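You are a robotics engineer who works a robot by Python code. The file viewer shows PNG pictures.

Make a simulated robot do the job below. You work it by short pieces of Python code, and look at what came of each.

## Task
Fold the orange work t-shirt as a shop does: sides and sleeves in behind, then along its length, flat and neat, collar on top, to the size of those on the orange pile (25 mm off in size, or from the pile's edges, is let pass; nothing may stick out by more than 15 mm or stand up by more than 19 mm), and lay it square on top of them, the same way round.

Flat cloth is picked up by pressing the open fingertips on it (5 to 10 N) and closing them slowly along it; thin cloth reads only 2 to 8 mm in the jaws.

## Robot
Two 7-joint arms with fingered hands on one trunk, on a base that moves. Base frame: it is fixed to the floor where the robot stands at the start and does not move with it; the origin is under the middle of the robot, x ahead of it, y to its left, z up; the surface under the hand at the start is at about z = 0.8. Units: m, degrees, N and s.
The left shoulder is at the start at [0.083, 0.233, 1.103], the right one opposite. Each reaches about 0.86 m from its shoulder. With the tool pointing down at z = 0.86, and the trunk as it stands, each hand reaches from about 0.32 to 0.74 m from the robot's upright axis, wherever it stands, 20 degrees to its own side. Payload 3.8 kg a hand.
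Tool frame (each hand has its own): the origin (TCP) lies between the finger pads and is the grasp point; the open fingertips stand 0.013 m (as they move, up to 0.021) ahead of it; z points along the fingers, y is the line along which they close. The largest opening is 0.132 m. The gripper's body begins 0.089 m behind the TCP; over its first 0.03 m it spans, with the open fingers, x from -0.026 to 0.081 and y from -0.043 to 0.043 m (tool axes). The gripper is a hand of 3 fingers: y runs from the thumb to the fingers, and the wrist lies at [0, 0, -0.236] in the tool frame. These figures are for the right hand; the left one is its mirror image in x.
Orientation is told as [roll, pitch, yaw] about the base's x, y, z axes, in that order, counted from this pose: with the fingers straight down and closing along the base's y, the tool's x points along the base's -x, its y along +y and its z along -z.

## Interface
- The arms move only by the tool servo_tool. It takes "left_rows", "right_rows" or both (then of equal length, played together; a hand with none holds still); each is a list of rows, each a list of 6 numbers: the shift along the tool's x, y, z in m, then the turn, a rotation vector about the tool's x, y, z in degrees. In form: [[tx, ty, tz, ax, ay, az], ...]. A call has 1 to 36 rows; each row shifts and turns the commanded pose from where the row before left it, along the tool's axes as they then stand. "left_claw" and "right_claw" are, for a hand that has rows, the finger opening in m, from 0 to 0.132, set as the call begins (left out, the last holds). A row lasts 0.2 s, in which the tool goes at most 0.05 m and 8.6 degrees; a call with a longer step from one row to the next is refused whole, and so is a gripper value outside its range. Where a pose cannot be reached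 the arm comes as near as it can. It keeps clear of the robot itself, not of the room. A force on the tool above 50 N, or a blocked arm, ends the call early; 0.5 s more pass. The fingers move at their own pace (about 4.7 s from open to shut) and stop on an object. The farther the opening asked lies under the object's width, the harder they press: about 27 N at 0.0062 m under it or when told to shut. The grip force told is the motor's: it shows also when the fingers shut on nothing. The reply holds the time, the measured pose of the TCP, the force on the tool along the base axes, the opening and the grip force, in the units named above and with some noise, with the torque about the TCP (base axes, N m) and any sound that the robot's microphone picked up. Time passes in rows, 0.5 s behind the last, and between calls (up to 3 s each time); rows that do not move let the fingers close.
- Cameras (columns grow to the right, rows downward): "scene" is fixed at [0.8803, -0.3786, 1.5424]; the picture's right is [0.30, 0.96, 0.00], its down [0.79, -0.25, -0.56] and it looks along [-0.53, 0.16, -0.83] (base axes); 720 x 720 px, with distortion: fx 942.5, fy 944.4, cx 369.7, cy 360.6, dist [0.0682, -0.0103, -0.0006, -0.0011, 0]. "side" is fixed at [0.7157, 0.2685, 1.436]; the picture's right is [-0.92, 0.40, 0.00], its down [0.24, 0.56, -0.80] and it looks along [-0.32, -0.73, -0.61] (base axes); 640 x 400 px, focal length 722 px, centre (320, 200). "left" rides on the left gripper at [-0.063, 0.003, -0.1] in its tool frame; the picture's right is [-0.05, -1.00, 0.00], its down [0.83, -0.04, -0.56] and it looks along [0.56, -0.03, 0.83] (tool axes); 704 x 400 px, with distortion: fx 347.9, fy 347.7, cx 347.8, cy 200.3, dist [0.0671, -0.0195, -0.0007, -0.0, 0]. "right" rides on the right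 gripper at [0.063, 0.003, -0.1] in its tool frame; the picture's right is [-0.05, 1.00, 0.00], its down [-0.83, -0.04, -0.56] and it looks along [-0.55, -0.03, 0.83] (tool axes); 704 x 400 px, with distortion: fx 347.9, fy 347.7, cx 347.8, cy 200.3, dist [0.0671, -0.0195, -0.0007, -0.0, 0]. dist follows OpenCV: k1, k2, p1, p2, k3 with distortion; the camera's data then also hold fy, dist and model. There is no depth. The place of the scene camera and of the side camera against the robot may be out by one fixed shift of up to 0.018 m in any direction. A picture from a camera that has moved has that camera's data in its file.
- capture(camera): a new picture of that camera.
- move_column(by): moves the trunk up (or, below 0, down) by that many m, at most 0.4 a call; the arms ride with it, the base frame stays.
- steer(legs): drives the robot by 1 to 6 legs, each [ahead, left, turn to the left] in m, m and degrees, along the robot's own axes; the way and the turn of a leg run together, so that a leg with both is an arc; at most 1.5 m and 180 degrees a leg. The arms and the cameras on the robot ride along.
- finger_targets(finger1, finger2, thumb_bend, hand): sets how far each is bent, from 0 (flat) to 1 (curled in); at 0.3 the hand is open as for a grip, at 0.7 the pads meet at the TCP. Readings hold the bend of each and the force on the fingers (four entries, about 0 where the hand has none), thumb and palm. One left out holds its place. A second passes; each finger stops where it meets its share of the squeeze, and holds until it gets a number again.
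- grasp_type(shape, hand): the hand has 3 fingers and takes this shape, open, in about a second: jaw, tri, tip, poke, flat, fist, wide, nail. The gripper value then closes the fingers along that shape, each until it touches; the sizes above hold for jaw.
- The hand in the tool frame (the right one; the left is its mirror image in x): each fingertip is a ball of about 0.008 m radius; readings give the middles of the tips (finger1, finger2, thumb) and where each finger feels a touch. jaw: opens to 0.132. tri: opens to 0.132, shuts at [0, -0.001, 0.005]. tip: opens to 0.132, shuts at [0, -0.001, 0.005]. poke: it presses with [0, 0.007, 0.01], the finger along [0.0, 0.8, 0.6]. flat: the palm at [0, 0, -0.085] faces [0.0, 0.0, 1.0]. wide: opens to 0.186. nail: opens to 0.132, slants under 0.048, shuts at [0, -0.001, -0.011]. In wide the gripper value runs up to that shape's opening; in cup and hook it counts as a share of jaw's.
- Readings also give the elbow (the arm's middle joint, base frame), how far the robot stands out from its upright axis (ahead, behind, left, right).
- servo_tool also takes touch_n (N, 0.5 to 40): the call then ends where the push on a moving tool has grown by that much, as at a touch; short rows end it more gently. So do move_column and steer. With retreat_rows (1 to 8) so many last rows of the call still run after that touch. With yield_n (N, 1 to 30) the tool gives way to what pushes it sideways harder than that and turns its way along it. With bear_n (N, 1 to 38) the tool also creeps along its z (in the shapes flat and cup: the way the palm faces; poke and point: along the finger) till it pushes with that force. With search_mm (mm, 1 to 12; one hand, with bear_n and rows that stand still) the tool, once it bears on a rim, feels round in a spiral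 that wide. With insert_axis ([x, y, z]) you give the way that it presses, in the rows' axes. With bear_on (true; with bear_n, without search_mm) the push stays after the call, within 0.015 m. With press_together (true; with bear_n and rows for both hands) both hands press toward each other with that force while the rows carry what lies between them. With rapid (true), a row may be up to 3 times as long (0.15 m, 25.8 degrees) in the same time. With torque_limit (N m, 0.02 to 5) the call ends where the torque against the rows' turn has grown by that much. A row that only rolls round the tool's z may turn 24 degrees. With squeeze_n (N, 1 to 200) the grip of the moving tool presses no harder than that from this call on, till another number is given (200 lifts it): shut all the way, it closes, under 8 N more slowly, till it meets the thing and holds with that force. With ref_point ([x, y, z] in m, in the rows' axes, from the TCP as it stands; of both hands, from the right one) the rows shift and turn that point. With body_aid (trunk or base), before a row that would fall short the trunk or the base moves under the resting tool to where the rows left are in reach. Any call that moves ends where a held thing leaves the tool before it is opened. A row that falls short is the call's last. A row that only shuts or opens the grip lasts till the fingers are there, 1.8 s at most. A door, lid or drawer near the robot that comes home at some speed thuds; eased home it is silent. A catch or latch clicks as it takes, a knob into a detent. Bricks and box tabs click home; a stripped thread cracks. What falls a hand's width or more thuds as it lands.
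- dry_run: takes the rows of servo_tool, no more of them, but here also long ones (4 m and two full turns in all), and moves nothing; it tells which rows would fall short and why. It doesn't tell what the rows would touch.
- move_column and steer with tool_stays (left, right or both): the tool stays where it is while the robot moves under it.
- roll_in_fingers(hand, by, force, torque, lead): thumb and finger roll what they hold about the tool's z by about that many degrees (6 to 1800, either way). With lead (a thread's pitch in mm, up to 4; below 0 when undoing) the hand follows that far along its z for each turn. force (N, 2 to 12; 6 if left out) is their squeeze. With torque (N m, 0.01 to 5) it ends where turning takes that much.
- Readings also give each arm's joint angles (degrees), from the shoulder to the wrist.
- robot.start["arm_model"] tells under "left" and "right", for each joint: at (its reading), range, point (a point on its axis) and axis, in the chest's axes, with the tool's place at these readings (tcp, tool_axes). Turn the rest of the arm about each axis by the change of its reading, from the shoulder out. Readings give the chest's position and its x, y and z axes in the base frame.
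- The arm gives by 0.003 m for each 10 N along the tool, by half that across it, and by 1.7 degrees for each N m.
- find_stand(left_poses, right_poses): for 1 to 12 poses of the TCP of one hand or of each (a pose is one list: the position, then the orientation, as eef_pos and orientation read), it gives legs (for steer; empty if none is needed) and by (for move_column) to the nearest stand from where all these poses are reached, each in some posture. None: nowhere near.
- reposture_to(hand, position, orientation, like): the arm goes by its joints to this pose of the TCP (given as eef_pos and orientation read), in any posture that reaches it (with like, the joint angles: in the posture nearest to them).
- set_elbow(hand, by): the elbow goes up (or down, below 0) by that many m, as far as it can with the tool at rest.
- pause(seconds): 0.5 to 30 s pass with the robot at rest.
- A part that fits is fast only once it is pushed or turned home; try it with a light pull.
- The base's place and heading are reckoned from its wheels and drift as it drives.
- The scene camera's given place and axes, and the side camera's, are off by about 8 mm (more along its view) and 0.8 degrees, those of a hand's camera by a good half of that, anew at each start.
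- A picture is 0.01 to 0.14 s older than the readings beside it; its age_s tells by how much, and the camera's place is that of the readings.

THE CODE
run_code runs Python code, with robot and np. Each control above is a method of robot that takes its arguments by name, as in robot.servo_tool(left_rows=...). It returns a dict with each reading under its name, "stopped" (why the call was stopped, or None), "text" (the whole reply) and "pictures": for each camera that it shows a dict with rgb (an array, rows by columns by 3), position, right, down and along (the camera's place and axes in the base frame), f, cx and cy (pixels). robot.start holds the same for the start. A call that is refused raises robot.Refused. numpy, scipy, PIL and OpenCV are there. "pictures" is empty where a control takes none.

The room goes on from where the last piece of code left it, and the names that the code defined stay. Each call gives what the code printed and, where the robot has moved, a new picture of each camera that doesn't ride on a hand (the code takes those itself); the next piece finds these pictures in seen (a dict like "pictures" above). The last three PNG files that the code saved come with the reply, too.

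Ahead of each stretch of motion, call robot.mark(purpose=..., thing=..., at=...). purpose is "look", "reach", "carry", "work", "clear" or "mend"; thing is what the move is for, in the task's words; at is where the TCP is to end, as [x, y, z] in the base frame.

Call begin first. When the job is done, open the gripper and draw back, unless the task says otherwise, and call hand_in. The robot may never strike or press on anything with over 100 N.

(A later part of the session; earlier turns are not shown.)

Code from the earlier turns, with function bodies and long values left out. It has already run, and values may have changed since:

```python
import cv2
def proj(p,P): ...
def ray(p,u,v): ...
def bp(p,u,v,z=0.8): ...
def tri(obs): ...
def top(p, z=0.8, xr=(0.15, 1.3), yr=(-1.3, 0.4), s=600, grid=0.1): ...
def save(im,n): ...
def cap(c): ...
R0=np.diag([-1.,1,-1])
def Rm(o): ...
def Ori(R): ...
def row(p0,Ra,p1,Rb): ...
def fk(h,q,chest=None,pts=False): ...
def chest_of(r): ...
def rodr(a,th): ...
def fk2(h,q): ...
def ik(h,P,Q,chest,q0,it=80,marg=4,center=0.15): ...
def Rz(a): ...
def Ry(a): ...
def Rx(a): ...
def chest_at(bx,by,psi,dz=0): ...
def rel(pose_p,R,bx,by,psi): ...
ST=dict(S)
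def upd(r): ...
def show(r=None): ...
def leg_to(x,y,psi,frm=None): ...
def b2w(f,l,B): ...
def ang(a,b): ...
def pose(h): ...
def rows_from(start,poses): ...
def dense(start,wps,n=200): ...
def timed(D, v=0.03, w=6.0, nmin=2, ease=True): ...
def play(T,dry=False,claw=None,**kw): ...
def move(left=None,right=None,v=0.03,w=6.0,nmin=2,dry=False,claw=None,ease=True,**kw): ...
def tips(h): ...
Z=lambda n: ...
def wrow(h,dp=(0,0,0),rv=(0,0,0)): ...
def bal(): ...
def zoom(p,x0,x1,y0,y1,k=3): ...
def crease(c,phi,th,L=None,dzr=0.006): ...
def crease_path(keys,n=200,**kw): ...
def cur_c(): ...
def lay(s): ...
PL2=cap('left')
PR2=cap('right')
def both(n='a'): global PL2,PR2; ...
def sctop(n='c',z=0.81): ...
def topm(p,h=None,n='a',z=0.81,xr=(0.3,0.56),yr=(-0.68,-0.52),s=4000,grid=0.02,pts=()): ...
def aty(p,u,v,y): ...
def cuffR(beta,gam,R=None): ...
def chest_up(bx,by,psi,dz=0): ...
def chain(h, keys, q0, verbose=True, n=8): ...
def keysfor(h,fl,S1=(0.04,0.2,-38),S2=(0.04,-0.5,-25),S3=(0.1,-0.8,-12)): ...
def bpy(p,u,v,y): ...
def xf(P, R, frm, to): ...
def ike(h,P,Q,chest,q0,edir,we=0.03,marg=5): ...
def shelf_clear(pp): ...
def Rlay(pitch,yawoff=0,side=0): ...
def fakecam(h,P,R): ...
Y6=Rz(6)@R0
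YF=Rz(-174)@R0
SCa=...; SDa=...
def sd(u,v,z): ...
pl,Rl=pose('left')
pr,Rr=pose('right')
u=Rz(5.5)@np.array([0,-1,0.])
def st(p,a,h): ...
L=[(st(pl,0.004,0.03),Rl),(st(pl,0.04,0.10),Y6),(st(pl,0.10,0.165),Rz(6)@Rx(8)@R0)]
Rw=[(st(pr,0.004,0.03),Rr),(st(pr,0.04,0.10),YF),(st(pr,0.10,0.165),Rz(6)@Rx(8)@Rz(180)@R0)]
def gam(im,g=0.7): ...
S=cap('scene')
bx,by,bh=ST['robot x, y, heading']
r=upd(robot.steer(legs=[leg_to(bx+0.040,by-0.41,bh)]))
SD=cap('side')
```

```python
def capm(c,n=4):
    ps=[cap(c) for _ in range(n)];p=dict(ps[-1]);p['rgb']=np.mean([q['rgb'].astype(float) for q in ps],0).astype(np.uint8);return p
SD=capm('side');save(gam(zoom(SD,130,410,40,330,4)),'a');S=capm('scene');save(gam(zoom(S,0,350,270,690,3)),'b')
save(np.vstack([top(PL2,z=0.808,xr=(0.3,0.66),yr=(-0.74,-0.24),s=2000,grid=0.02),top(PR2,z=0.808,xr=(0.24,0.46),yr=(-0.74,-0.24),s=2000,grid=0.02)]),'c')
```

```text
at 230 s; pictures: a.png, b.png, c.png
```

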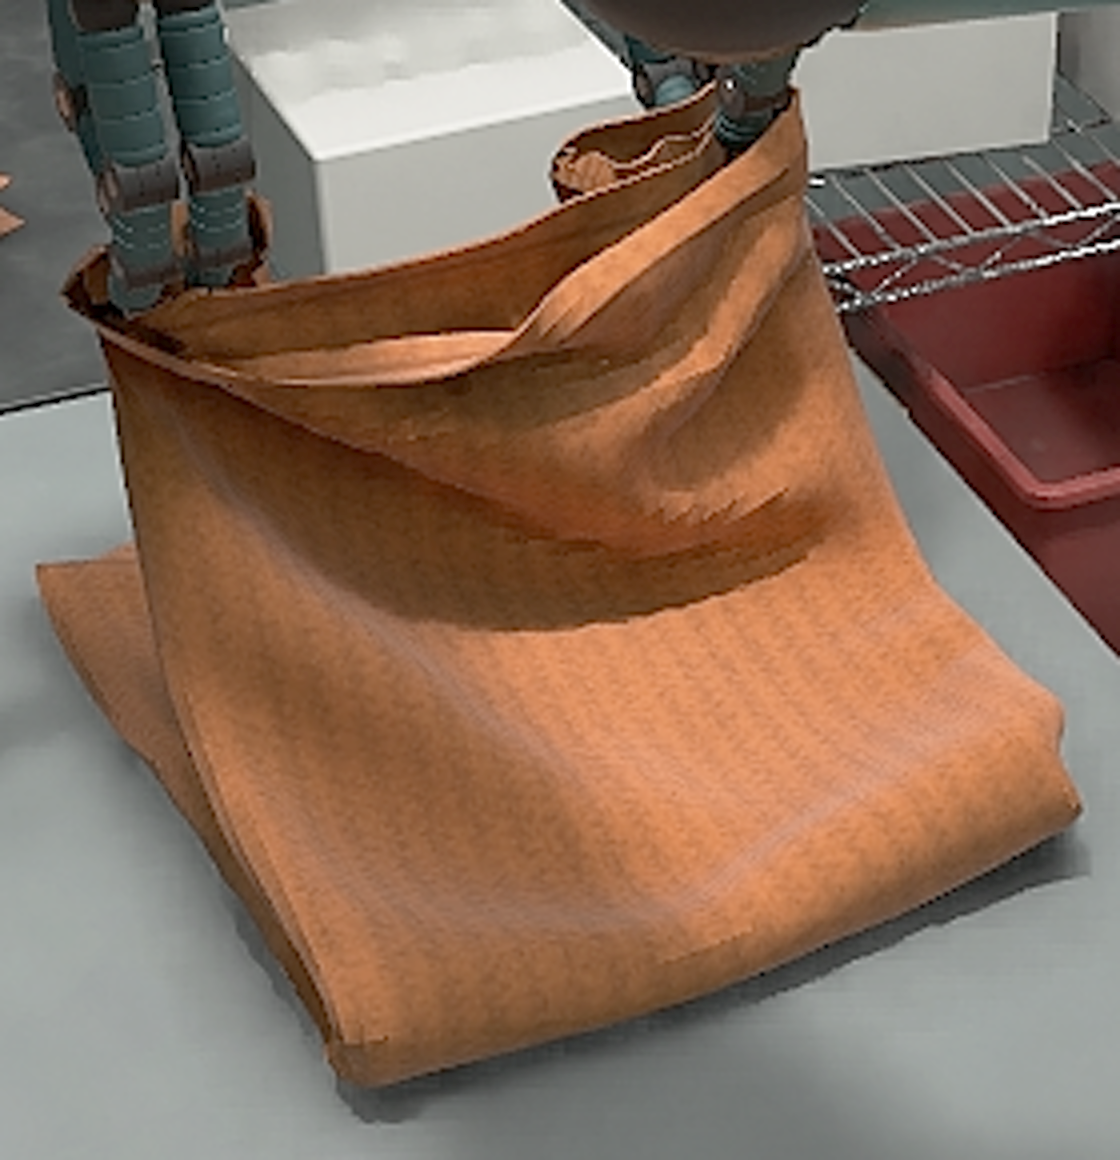

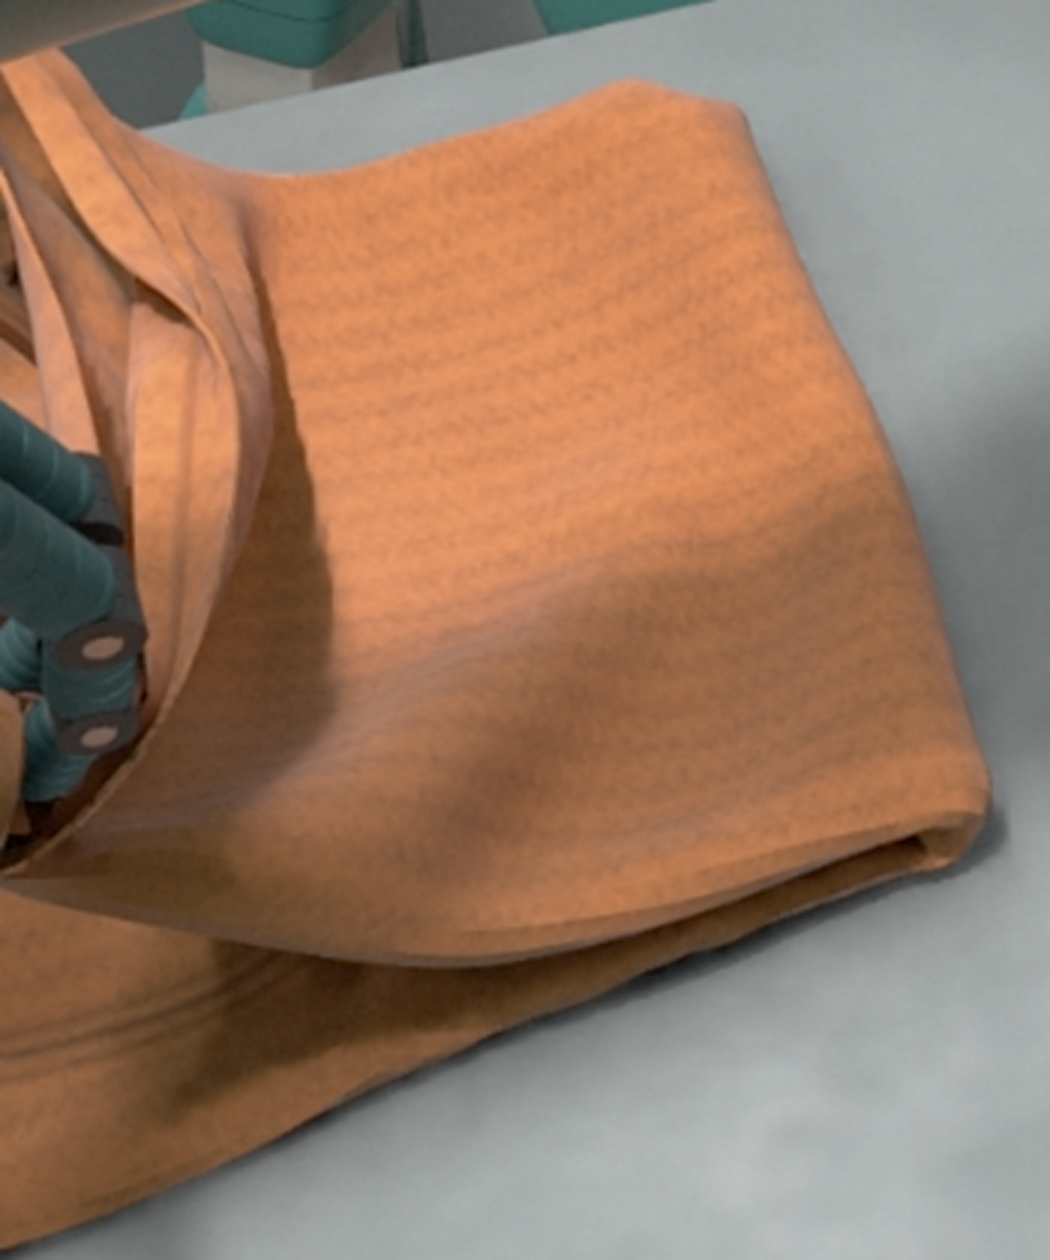

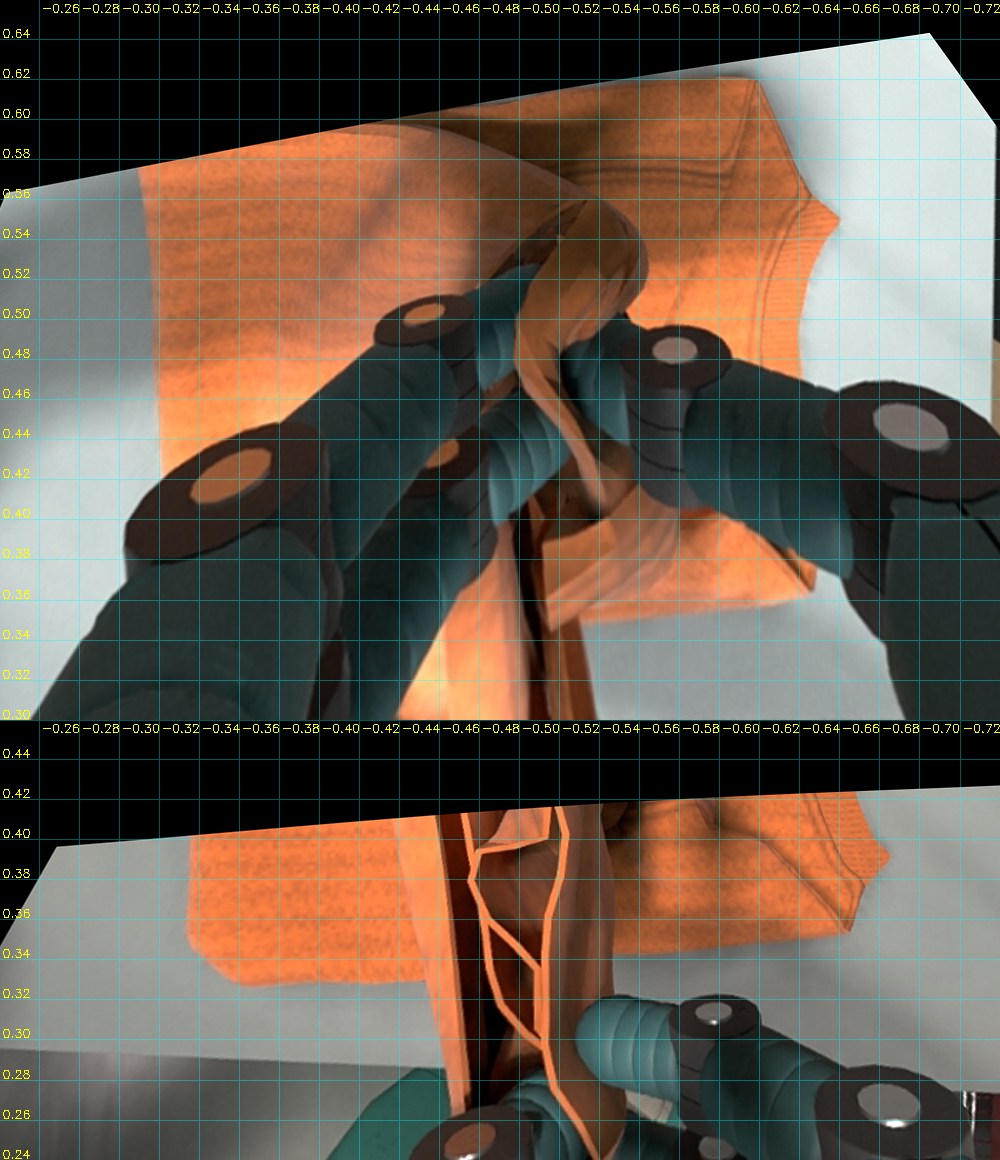

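```python
save(np.vstack([top(SCa,z=0.808,xr=(0.25,0.65),yr=(-0.6,0.08),s=1500,grid=0.02),top(S,z=0.812,xr=(0.25,0.65),yr=(-0.6,0.08),s=1500,grid=0.02)]),'a')
save(np.vstack([top(SDa,z=0.806,xr=(0.28,0.66),yr=(-0.72,-0.2),s=1800,grid=0.02),top(SD,z=0.808,xr=(0.28,0.66),yr=(-0.72,-0.2),s=1800,grid=0.02)]),'b')
print('far fold corner',tri([(S,945/3,270+866/3),(SD,130+330/4,40+1075/4)]), 'near',tri([(S,745/3,270+110/3),(SD,130+1082/4,40+808/4)]),tri([(S,630/3,270+80/3),(SD,130+1058/4,40+705/4)]))
```

```text
far fold corner (array([ 0.589, -0.334,  0.816]), [np.float64(0.001554614051802164), np.float64(0.0015546140518022142)]) near (array([ 0.341, -0.33 ,  0.838]), [np.float64(0.0012642709776705691), np.float64(0.001264270977670502)]) (array([ 0.333, -0.362,  0.855]), [np.float64(0.001899330607754735), np.float64(0.0018993306077547208)])
at 230 s; pictures: a.png, b.png
```

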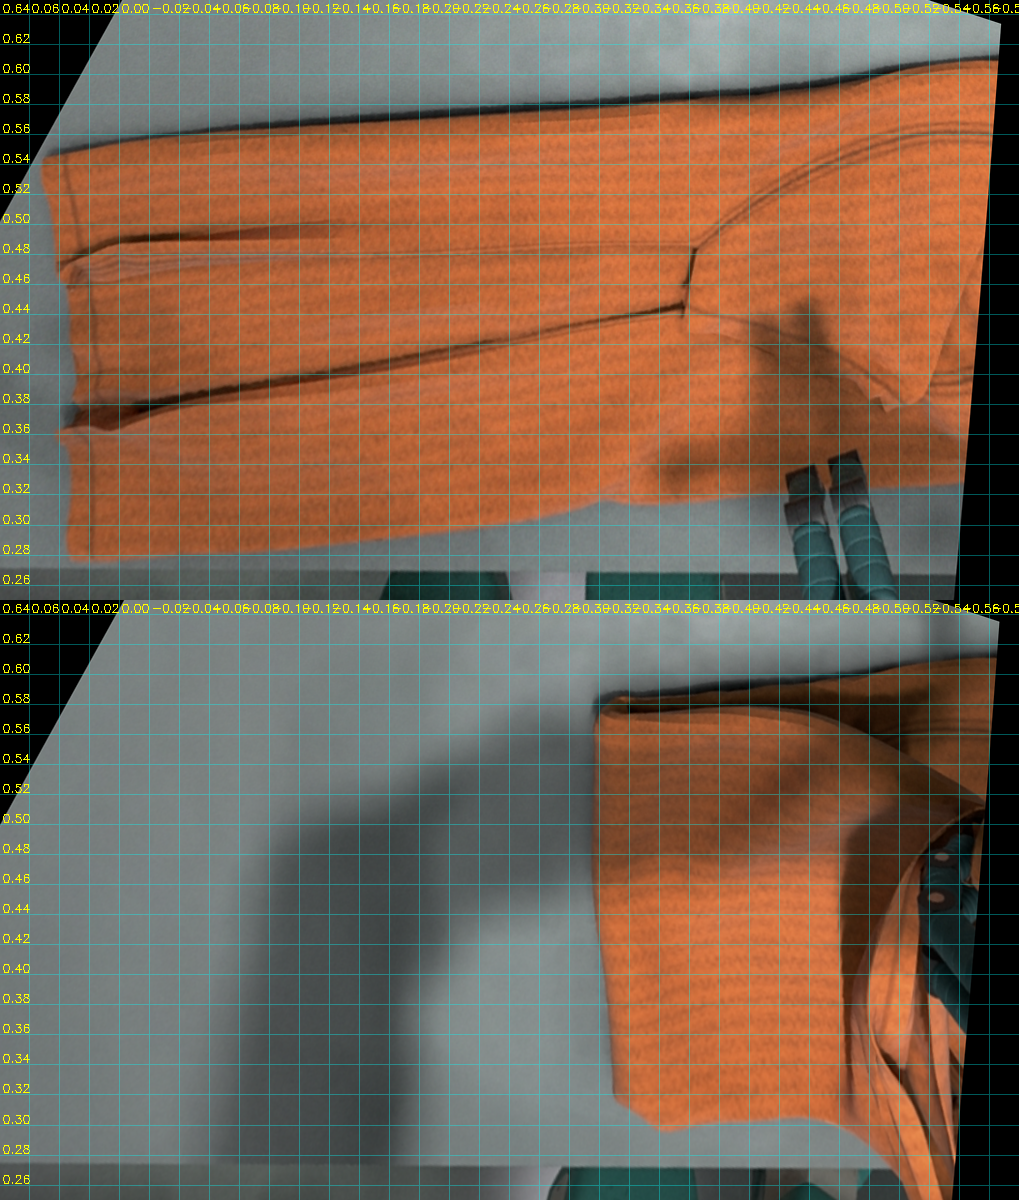

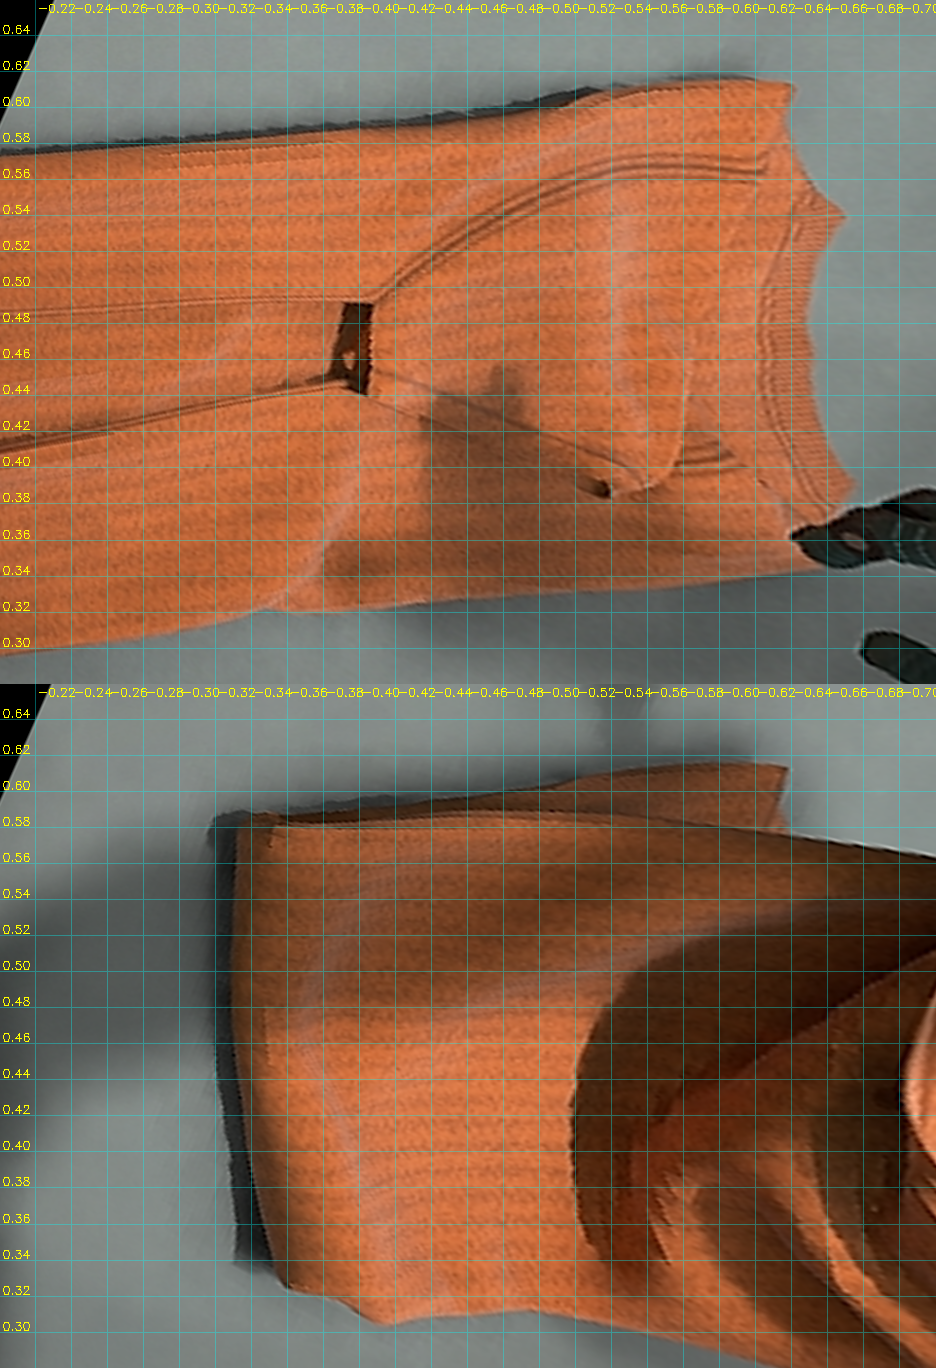

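```python
pl,Rl=pose('left');pr,Rr=pose('right')
def HL(pit,side=0): return Ry(side)@Rz(6)@Rx(pit)@R0
def HR(pit,side=0): return Ry(side)@Rz(6)@Rx(pit)@Rz(180)@R0
u=Rz(5)@np.array([0,-1,0.])
for (pL,sL,pR,sR) in[(8,0,8,0),(0,-15,15,-10),(-10,-20,25,-15)]:
    way=[(-0.07,0.085),(-0.16,0.15),(-0.235,0.135)]
    L=[(st(pl,a,h),HL(8+(pL-8)*f,sL*f)) for (a,h),f in zip(way,(0.5,1,1))]
    Rw=[(st(pr,a*0.95,h),HR(8+(pR-8)*f,sR*f)) for (a,h),f in zip(way,(0.5,1,1))]
    r=move(left=L,right=Rw,v=0.025,dry=True)
```

```text
15 rows: every row is in reach []
15 rows: every row is in reach []
15 rows: every row is in reach []
at 230 s; pictures: scene, side
```

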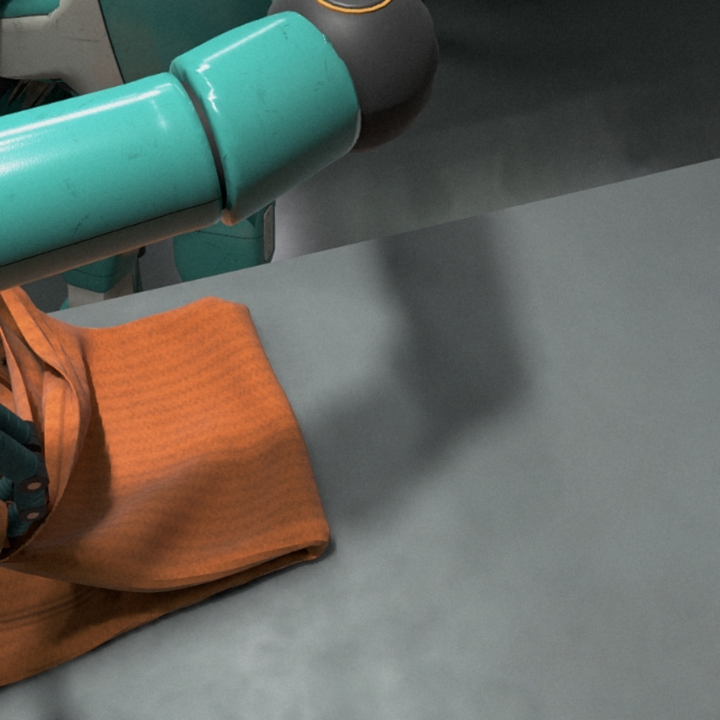

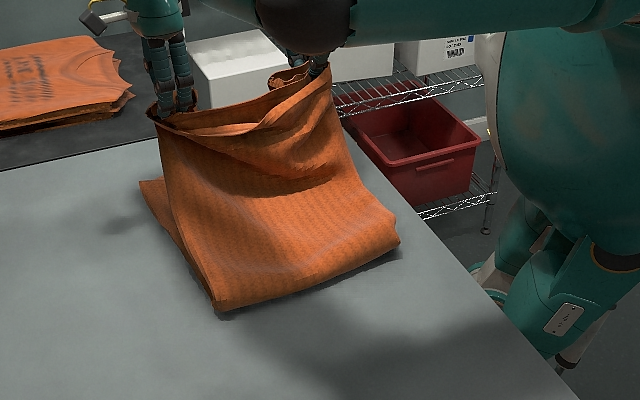

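```python
way=[(-0.07,0.088),(-0.16,0.152),(-0.235,0.135)]
L=[(st(pl,a,h)+[0.004*f,0,0],HL(8-4*f,-5*f)) for (a,h),f in zip(way,(0.5,1,1))]
Rw=[(st(pr,a*0.95,h)-[0.003*f,0,0],HR(8+2*f,-5*f)) for (a,h),f in zip(way,(0.5,1,1))]
r=move(left=L,right=Rw,v=0.022,dry=True)
if 'every row' in r['text']:
    robot.mark(purpose='mend',thing='roll the length fold of the orange t-shirt back to the middle',at=[float(v) for v in L[-1][0]])
    move(left=L,right=Rw,v=0.022);bal();both()
    SD=capm('side');S=capm('scene');save(gam(cv2.resize(SD['rgb'],None,fx=2,fy=2,interpolation=cv2.INTER_CUBIC)),'b')
```

```text
16 rows: every row is in reach []
t 234.2 stopped None base [0.0172, -0.4143, -32.6] chest [0.0069, -0.4081, 1.1817] 7.6
  left [0.5546, -0.296, 1.1109] [3.5, -5.0, 6.1] F [-0.4, 0.1, -0.5] w 0.0 g 26.6 q [ 90.  94. -62. 110. -76. 102. -13.]
  right [0.3555, -0.3381, 1.1147] [-9.6, 5.0, -174.2] F [-0.2, 0.2, -0.2] w 0.0 g 27.4 q [115.   0. -56.  81.  98. -93. 158.]
left F [-0.4  0.1 -0.5] T [-0.01 -0.01  0.  ] cop [ 0.02 -0.02] ff [0.0, 0.0, 0.0, 0.0, 0.0, 0.0]
right F [-0.2  0.2 -0.2] T [-0.05 -0.06 -0.01] cop [ 0.12 -0.1 ] ff [0.0, 0.0, 0.0, 0.0, 0.1, 0.0]
at 235 s; pictures: scene, side, a.png, b.png
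```

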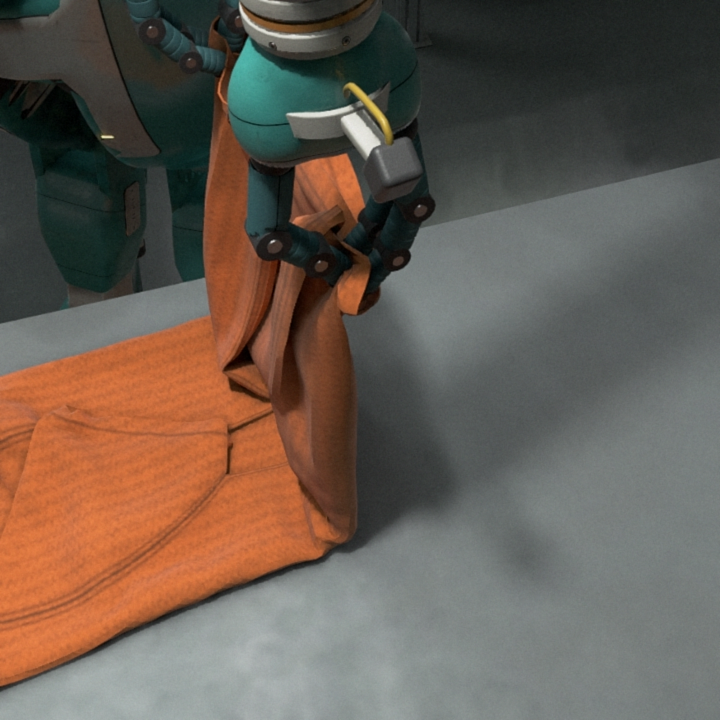

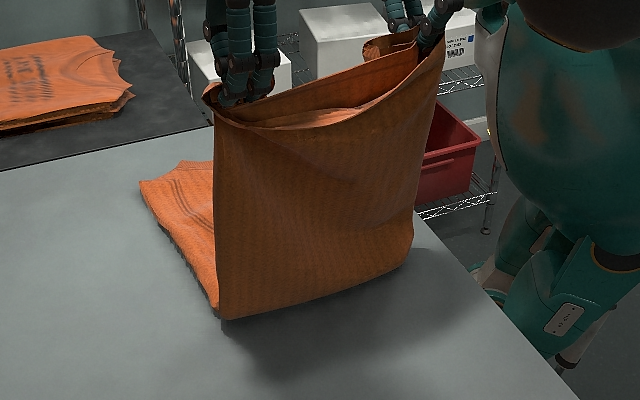

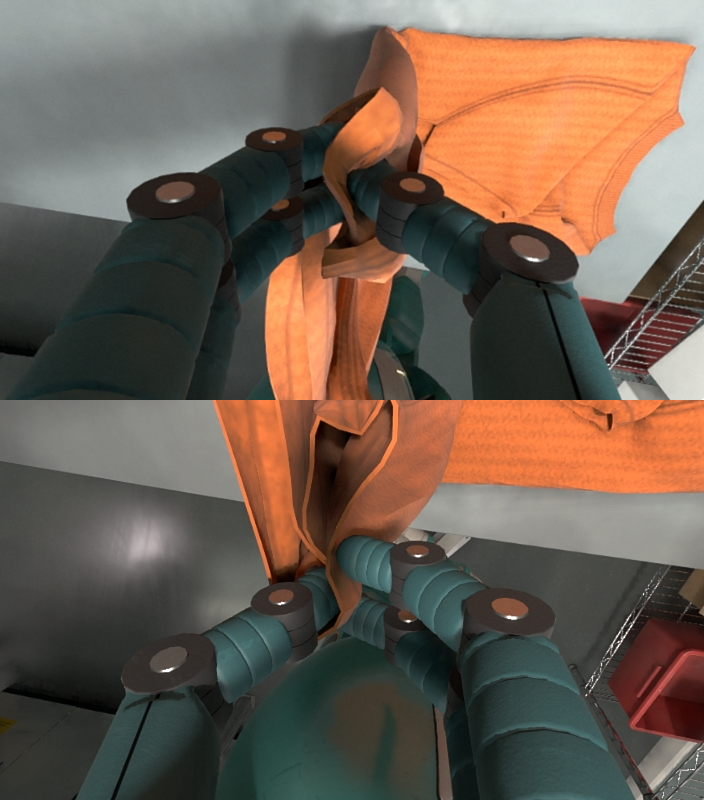

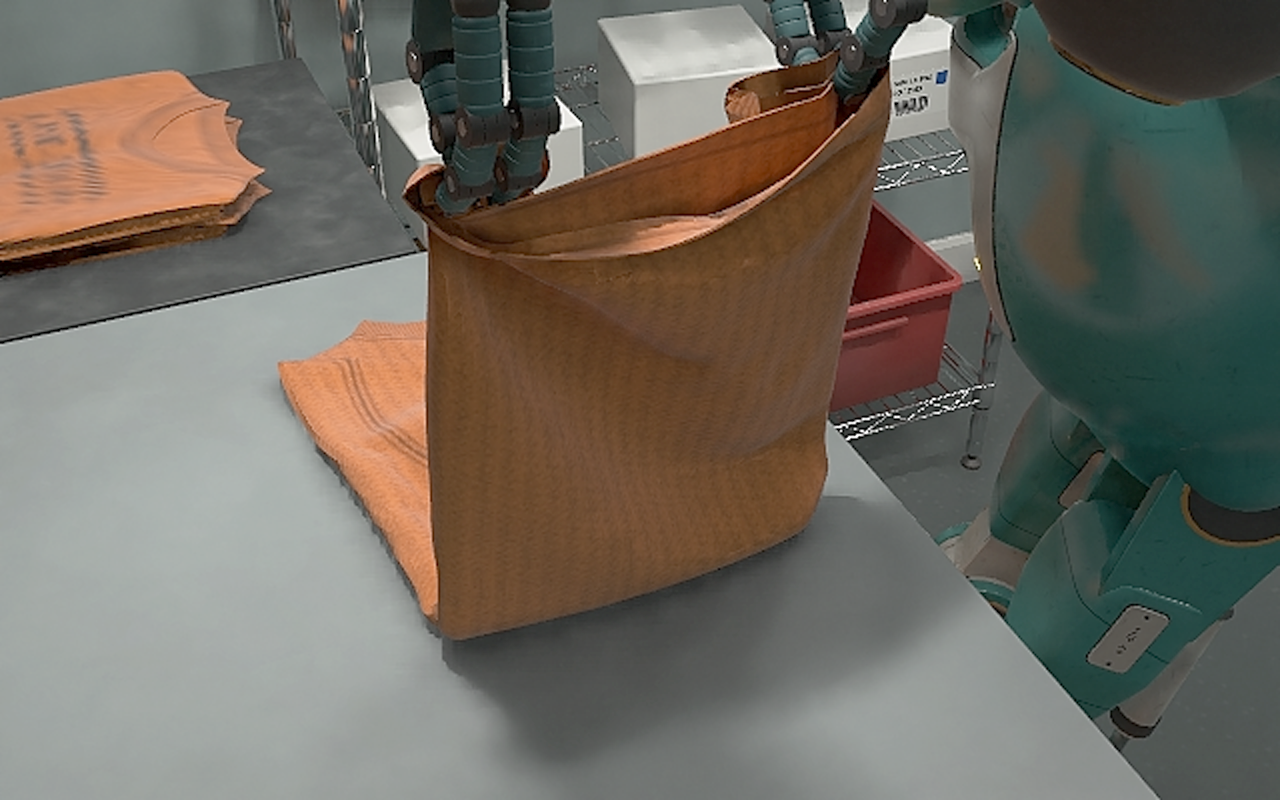

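```python
save(gam(zoom(S,150,400,230,580,4)),'a');save(gam(zoom(PL2,300,704,0,330,3),1.2),'b')
```

```text
at 235 s; pictures: a.png, b.png
```

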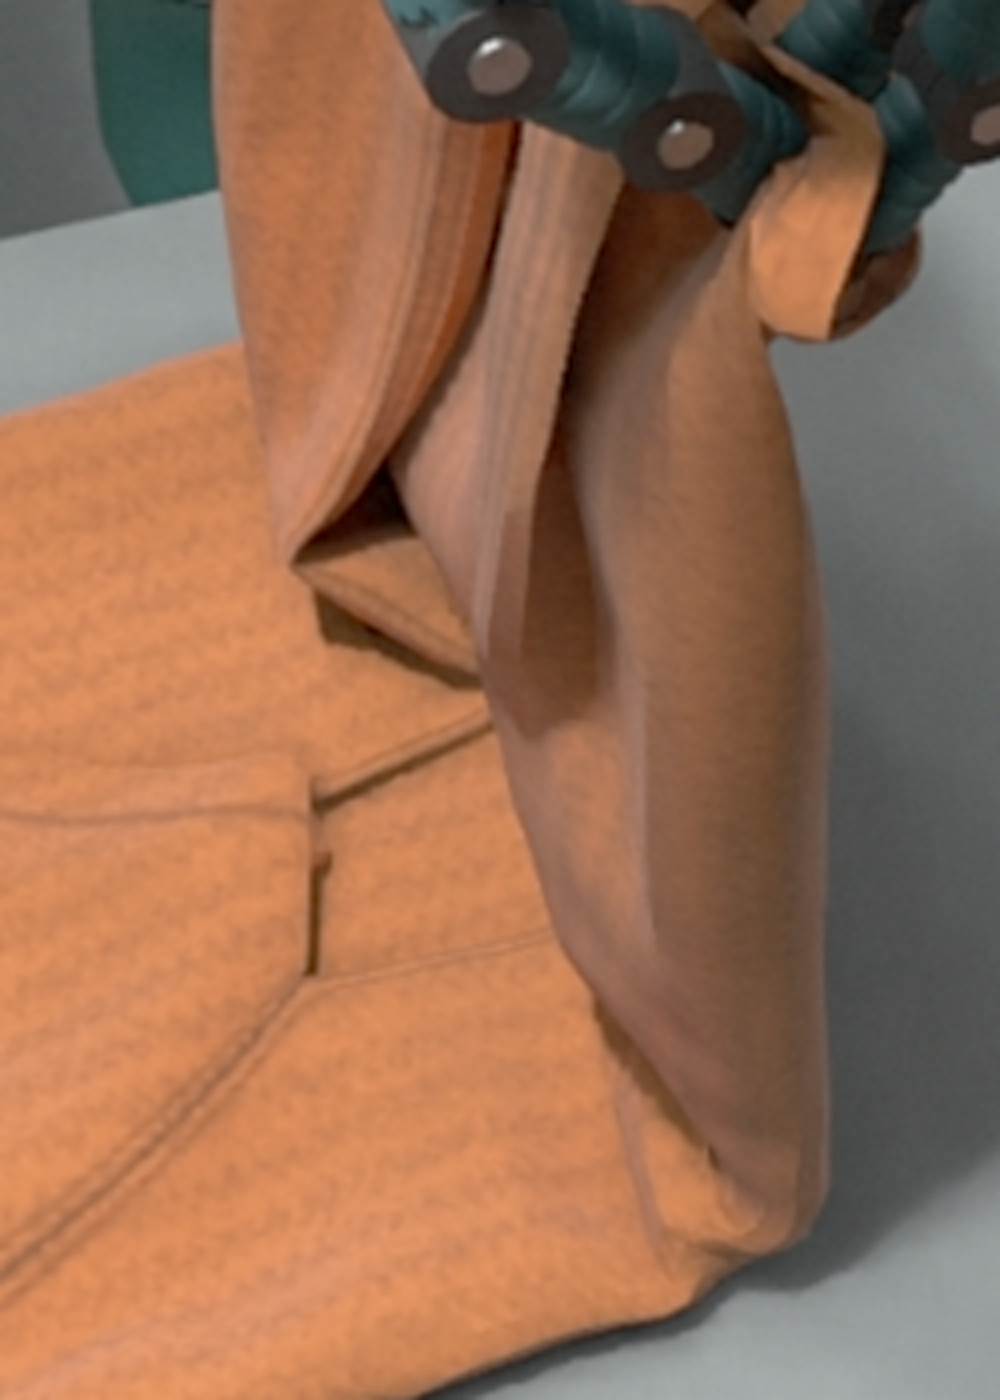

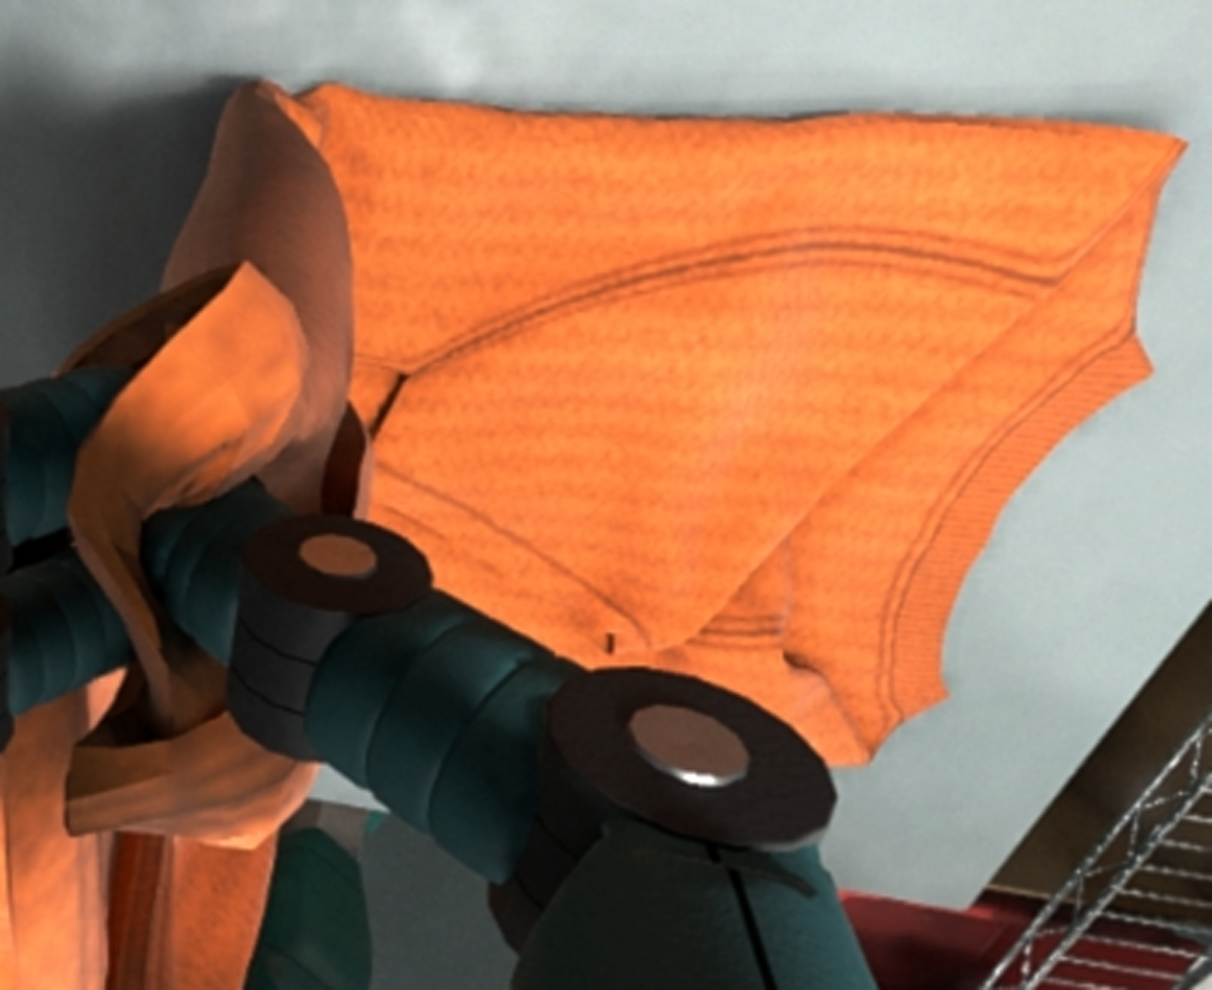

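```python
pl,Rl=pose('left');pr,Rr=pose('right')
L=[(pl+[0.001,0,0.025],Rl)];Rw=[(pr+[-0.003,0.0,0.045],Rr)]
r=move(left=L,right=Rw,v=0.012,dry=True)
if 'every row' in r['text']:
    move(left=L,right=Rw,v=0.012);both()
    SD=capm('side');S=capm('scene');save(gam(zoom(S,120,420,200,580,3)),'b')
```

```text
6 rows: every row is in reach []
t 236.1 stopped None base [0.0172, -0.4143, -32.6] chest [0.0068, -0.4081, 1.1817] 7.6
  left [0.5558, -0.2963, 1.136] [3.4, -5.0, 6.1] F [-0.1, -0.4, 0.0] w 0.0 g 26.7 q [ 92.  94. -60. 108. -75. 106. -14.]
  right [0.3523, -0.3382, 1.1602] [-9.7, 5.0, -174.2] F [0.1, 0.2, -0.8] w 0.0 g 27.2 q [120.   1. -52.  77. 101. -97. 157.]
at 237 s; pictures: scene, side, a.png, b.png
```

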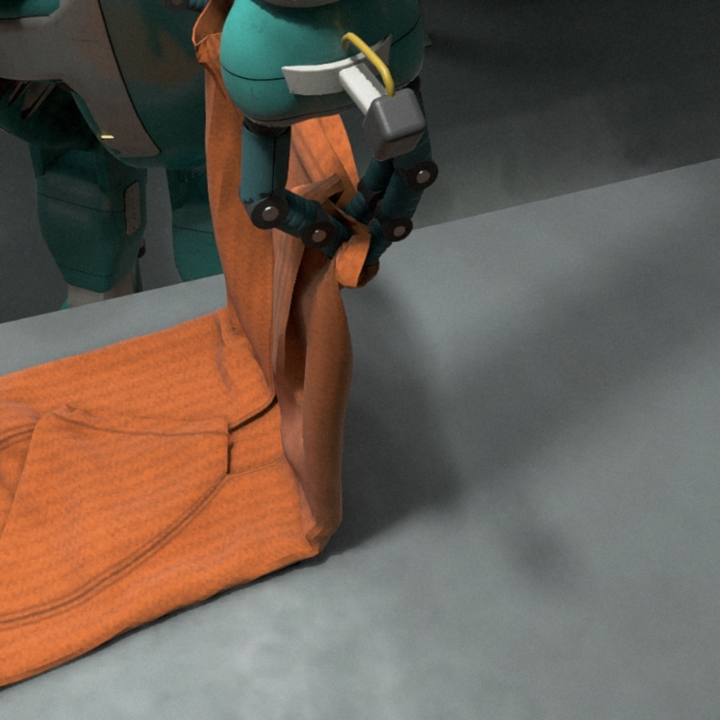

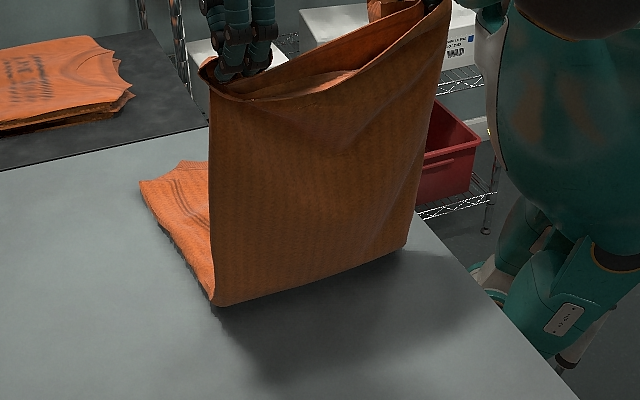

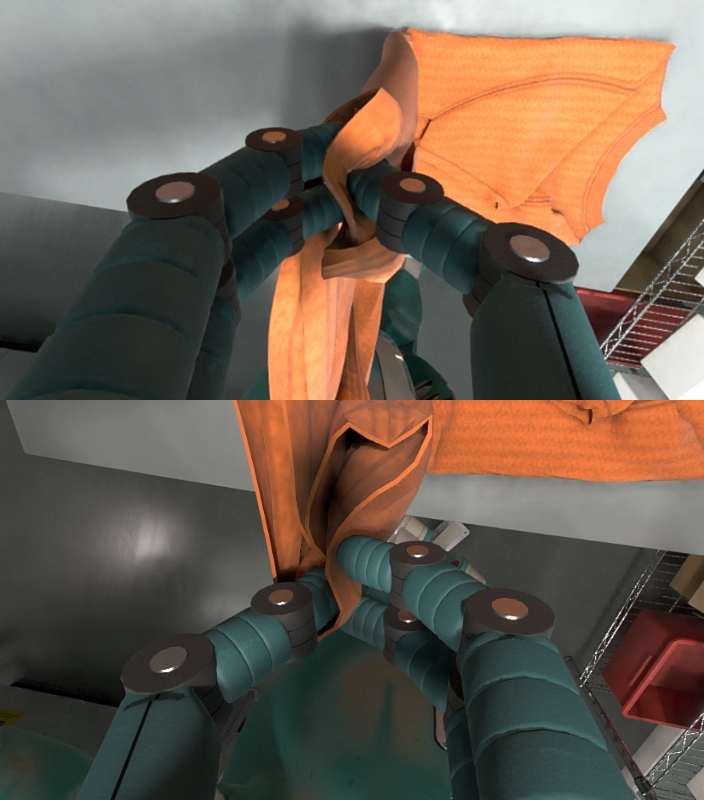

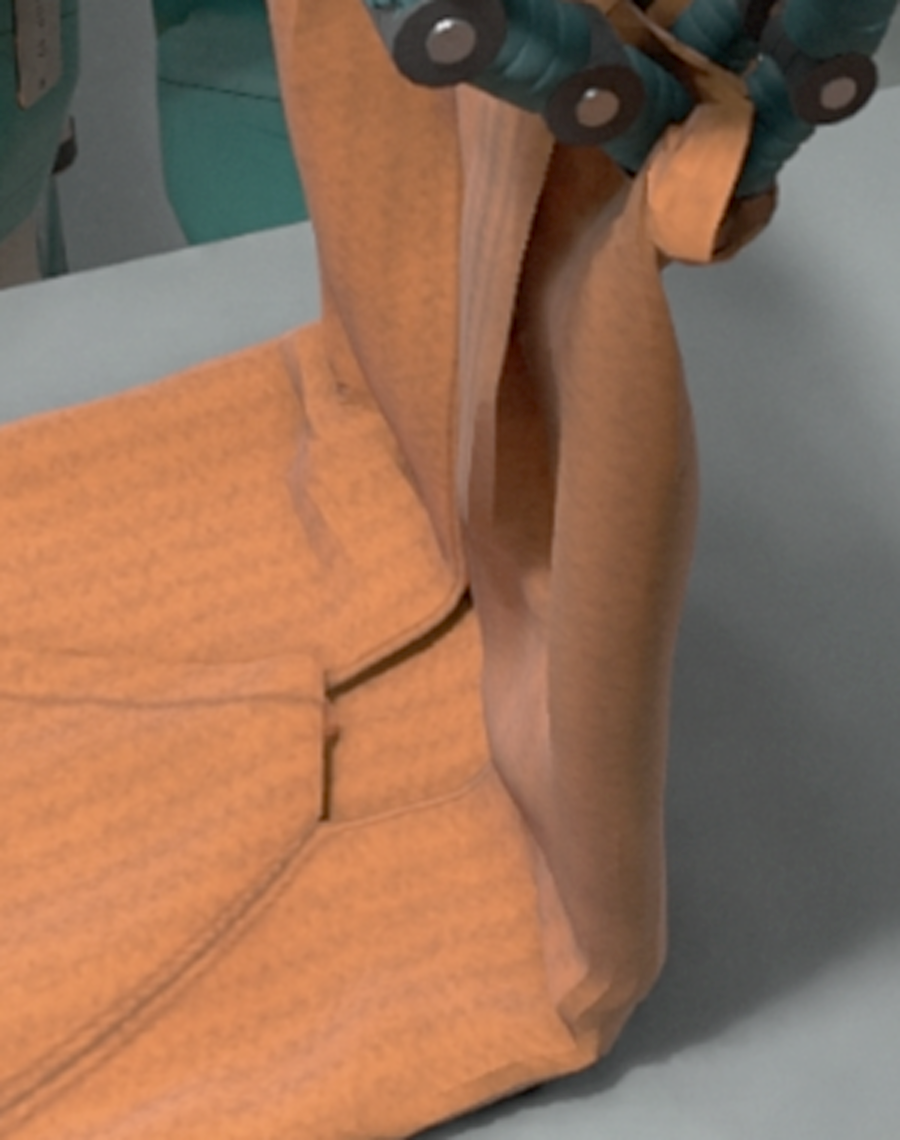

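```python
pl,Rl=pose('left');pr,Rr=pose('right')
L=[([0.553,-0.262,1.124],Rl),([0.551,-0.235,1.106],Rl)];Rw=[([0.349,-0.296,1.142],HR(14,-5)),([0.347,-0.264,1.118],HR(16,-5))]
r=move(left=L,right=Rw,v=0.015,dry=True)
if 'every row' in r['text']:
    move(left=L,right=Rw,v=0.015);both()
    SD=capm('side');S=capm('scene');save(gam(zoom(S,150,500,170,580,3)),'b')
```

```text
8 rows: every row is in reach []
t 238.8 stopped None base [0.0172, -0.4143, -32.6] chest [0.0069, -0.4082, 1.1816] 7.7
  left [0.5514, -0.2344, 1.1064] [3.5, -5.0, 6.0] F [-0.5, -0.1, -0.1] w 0.0 g 27.2 q [ 86. 106. -62. 113. -74.  98. -22.]
  right [0.3477, -0.2641, 1.1175] [-15.2, 5.0, -173.7] F [-0.2, 0.2, -0.3] w 0.0 g 27.1 q [119.  -7. -54.  73.  98. -88. 158.]
at 239 s; pictures: scene, side, a.png, b.png
```

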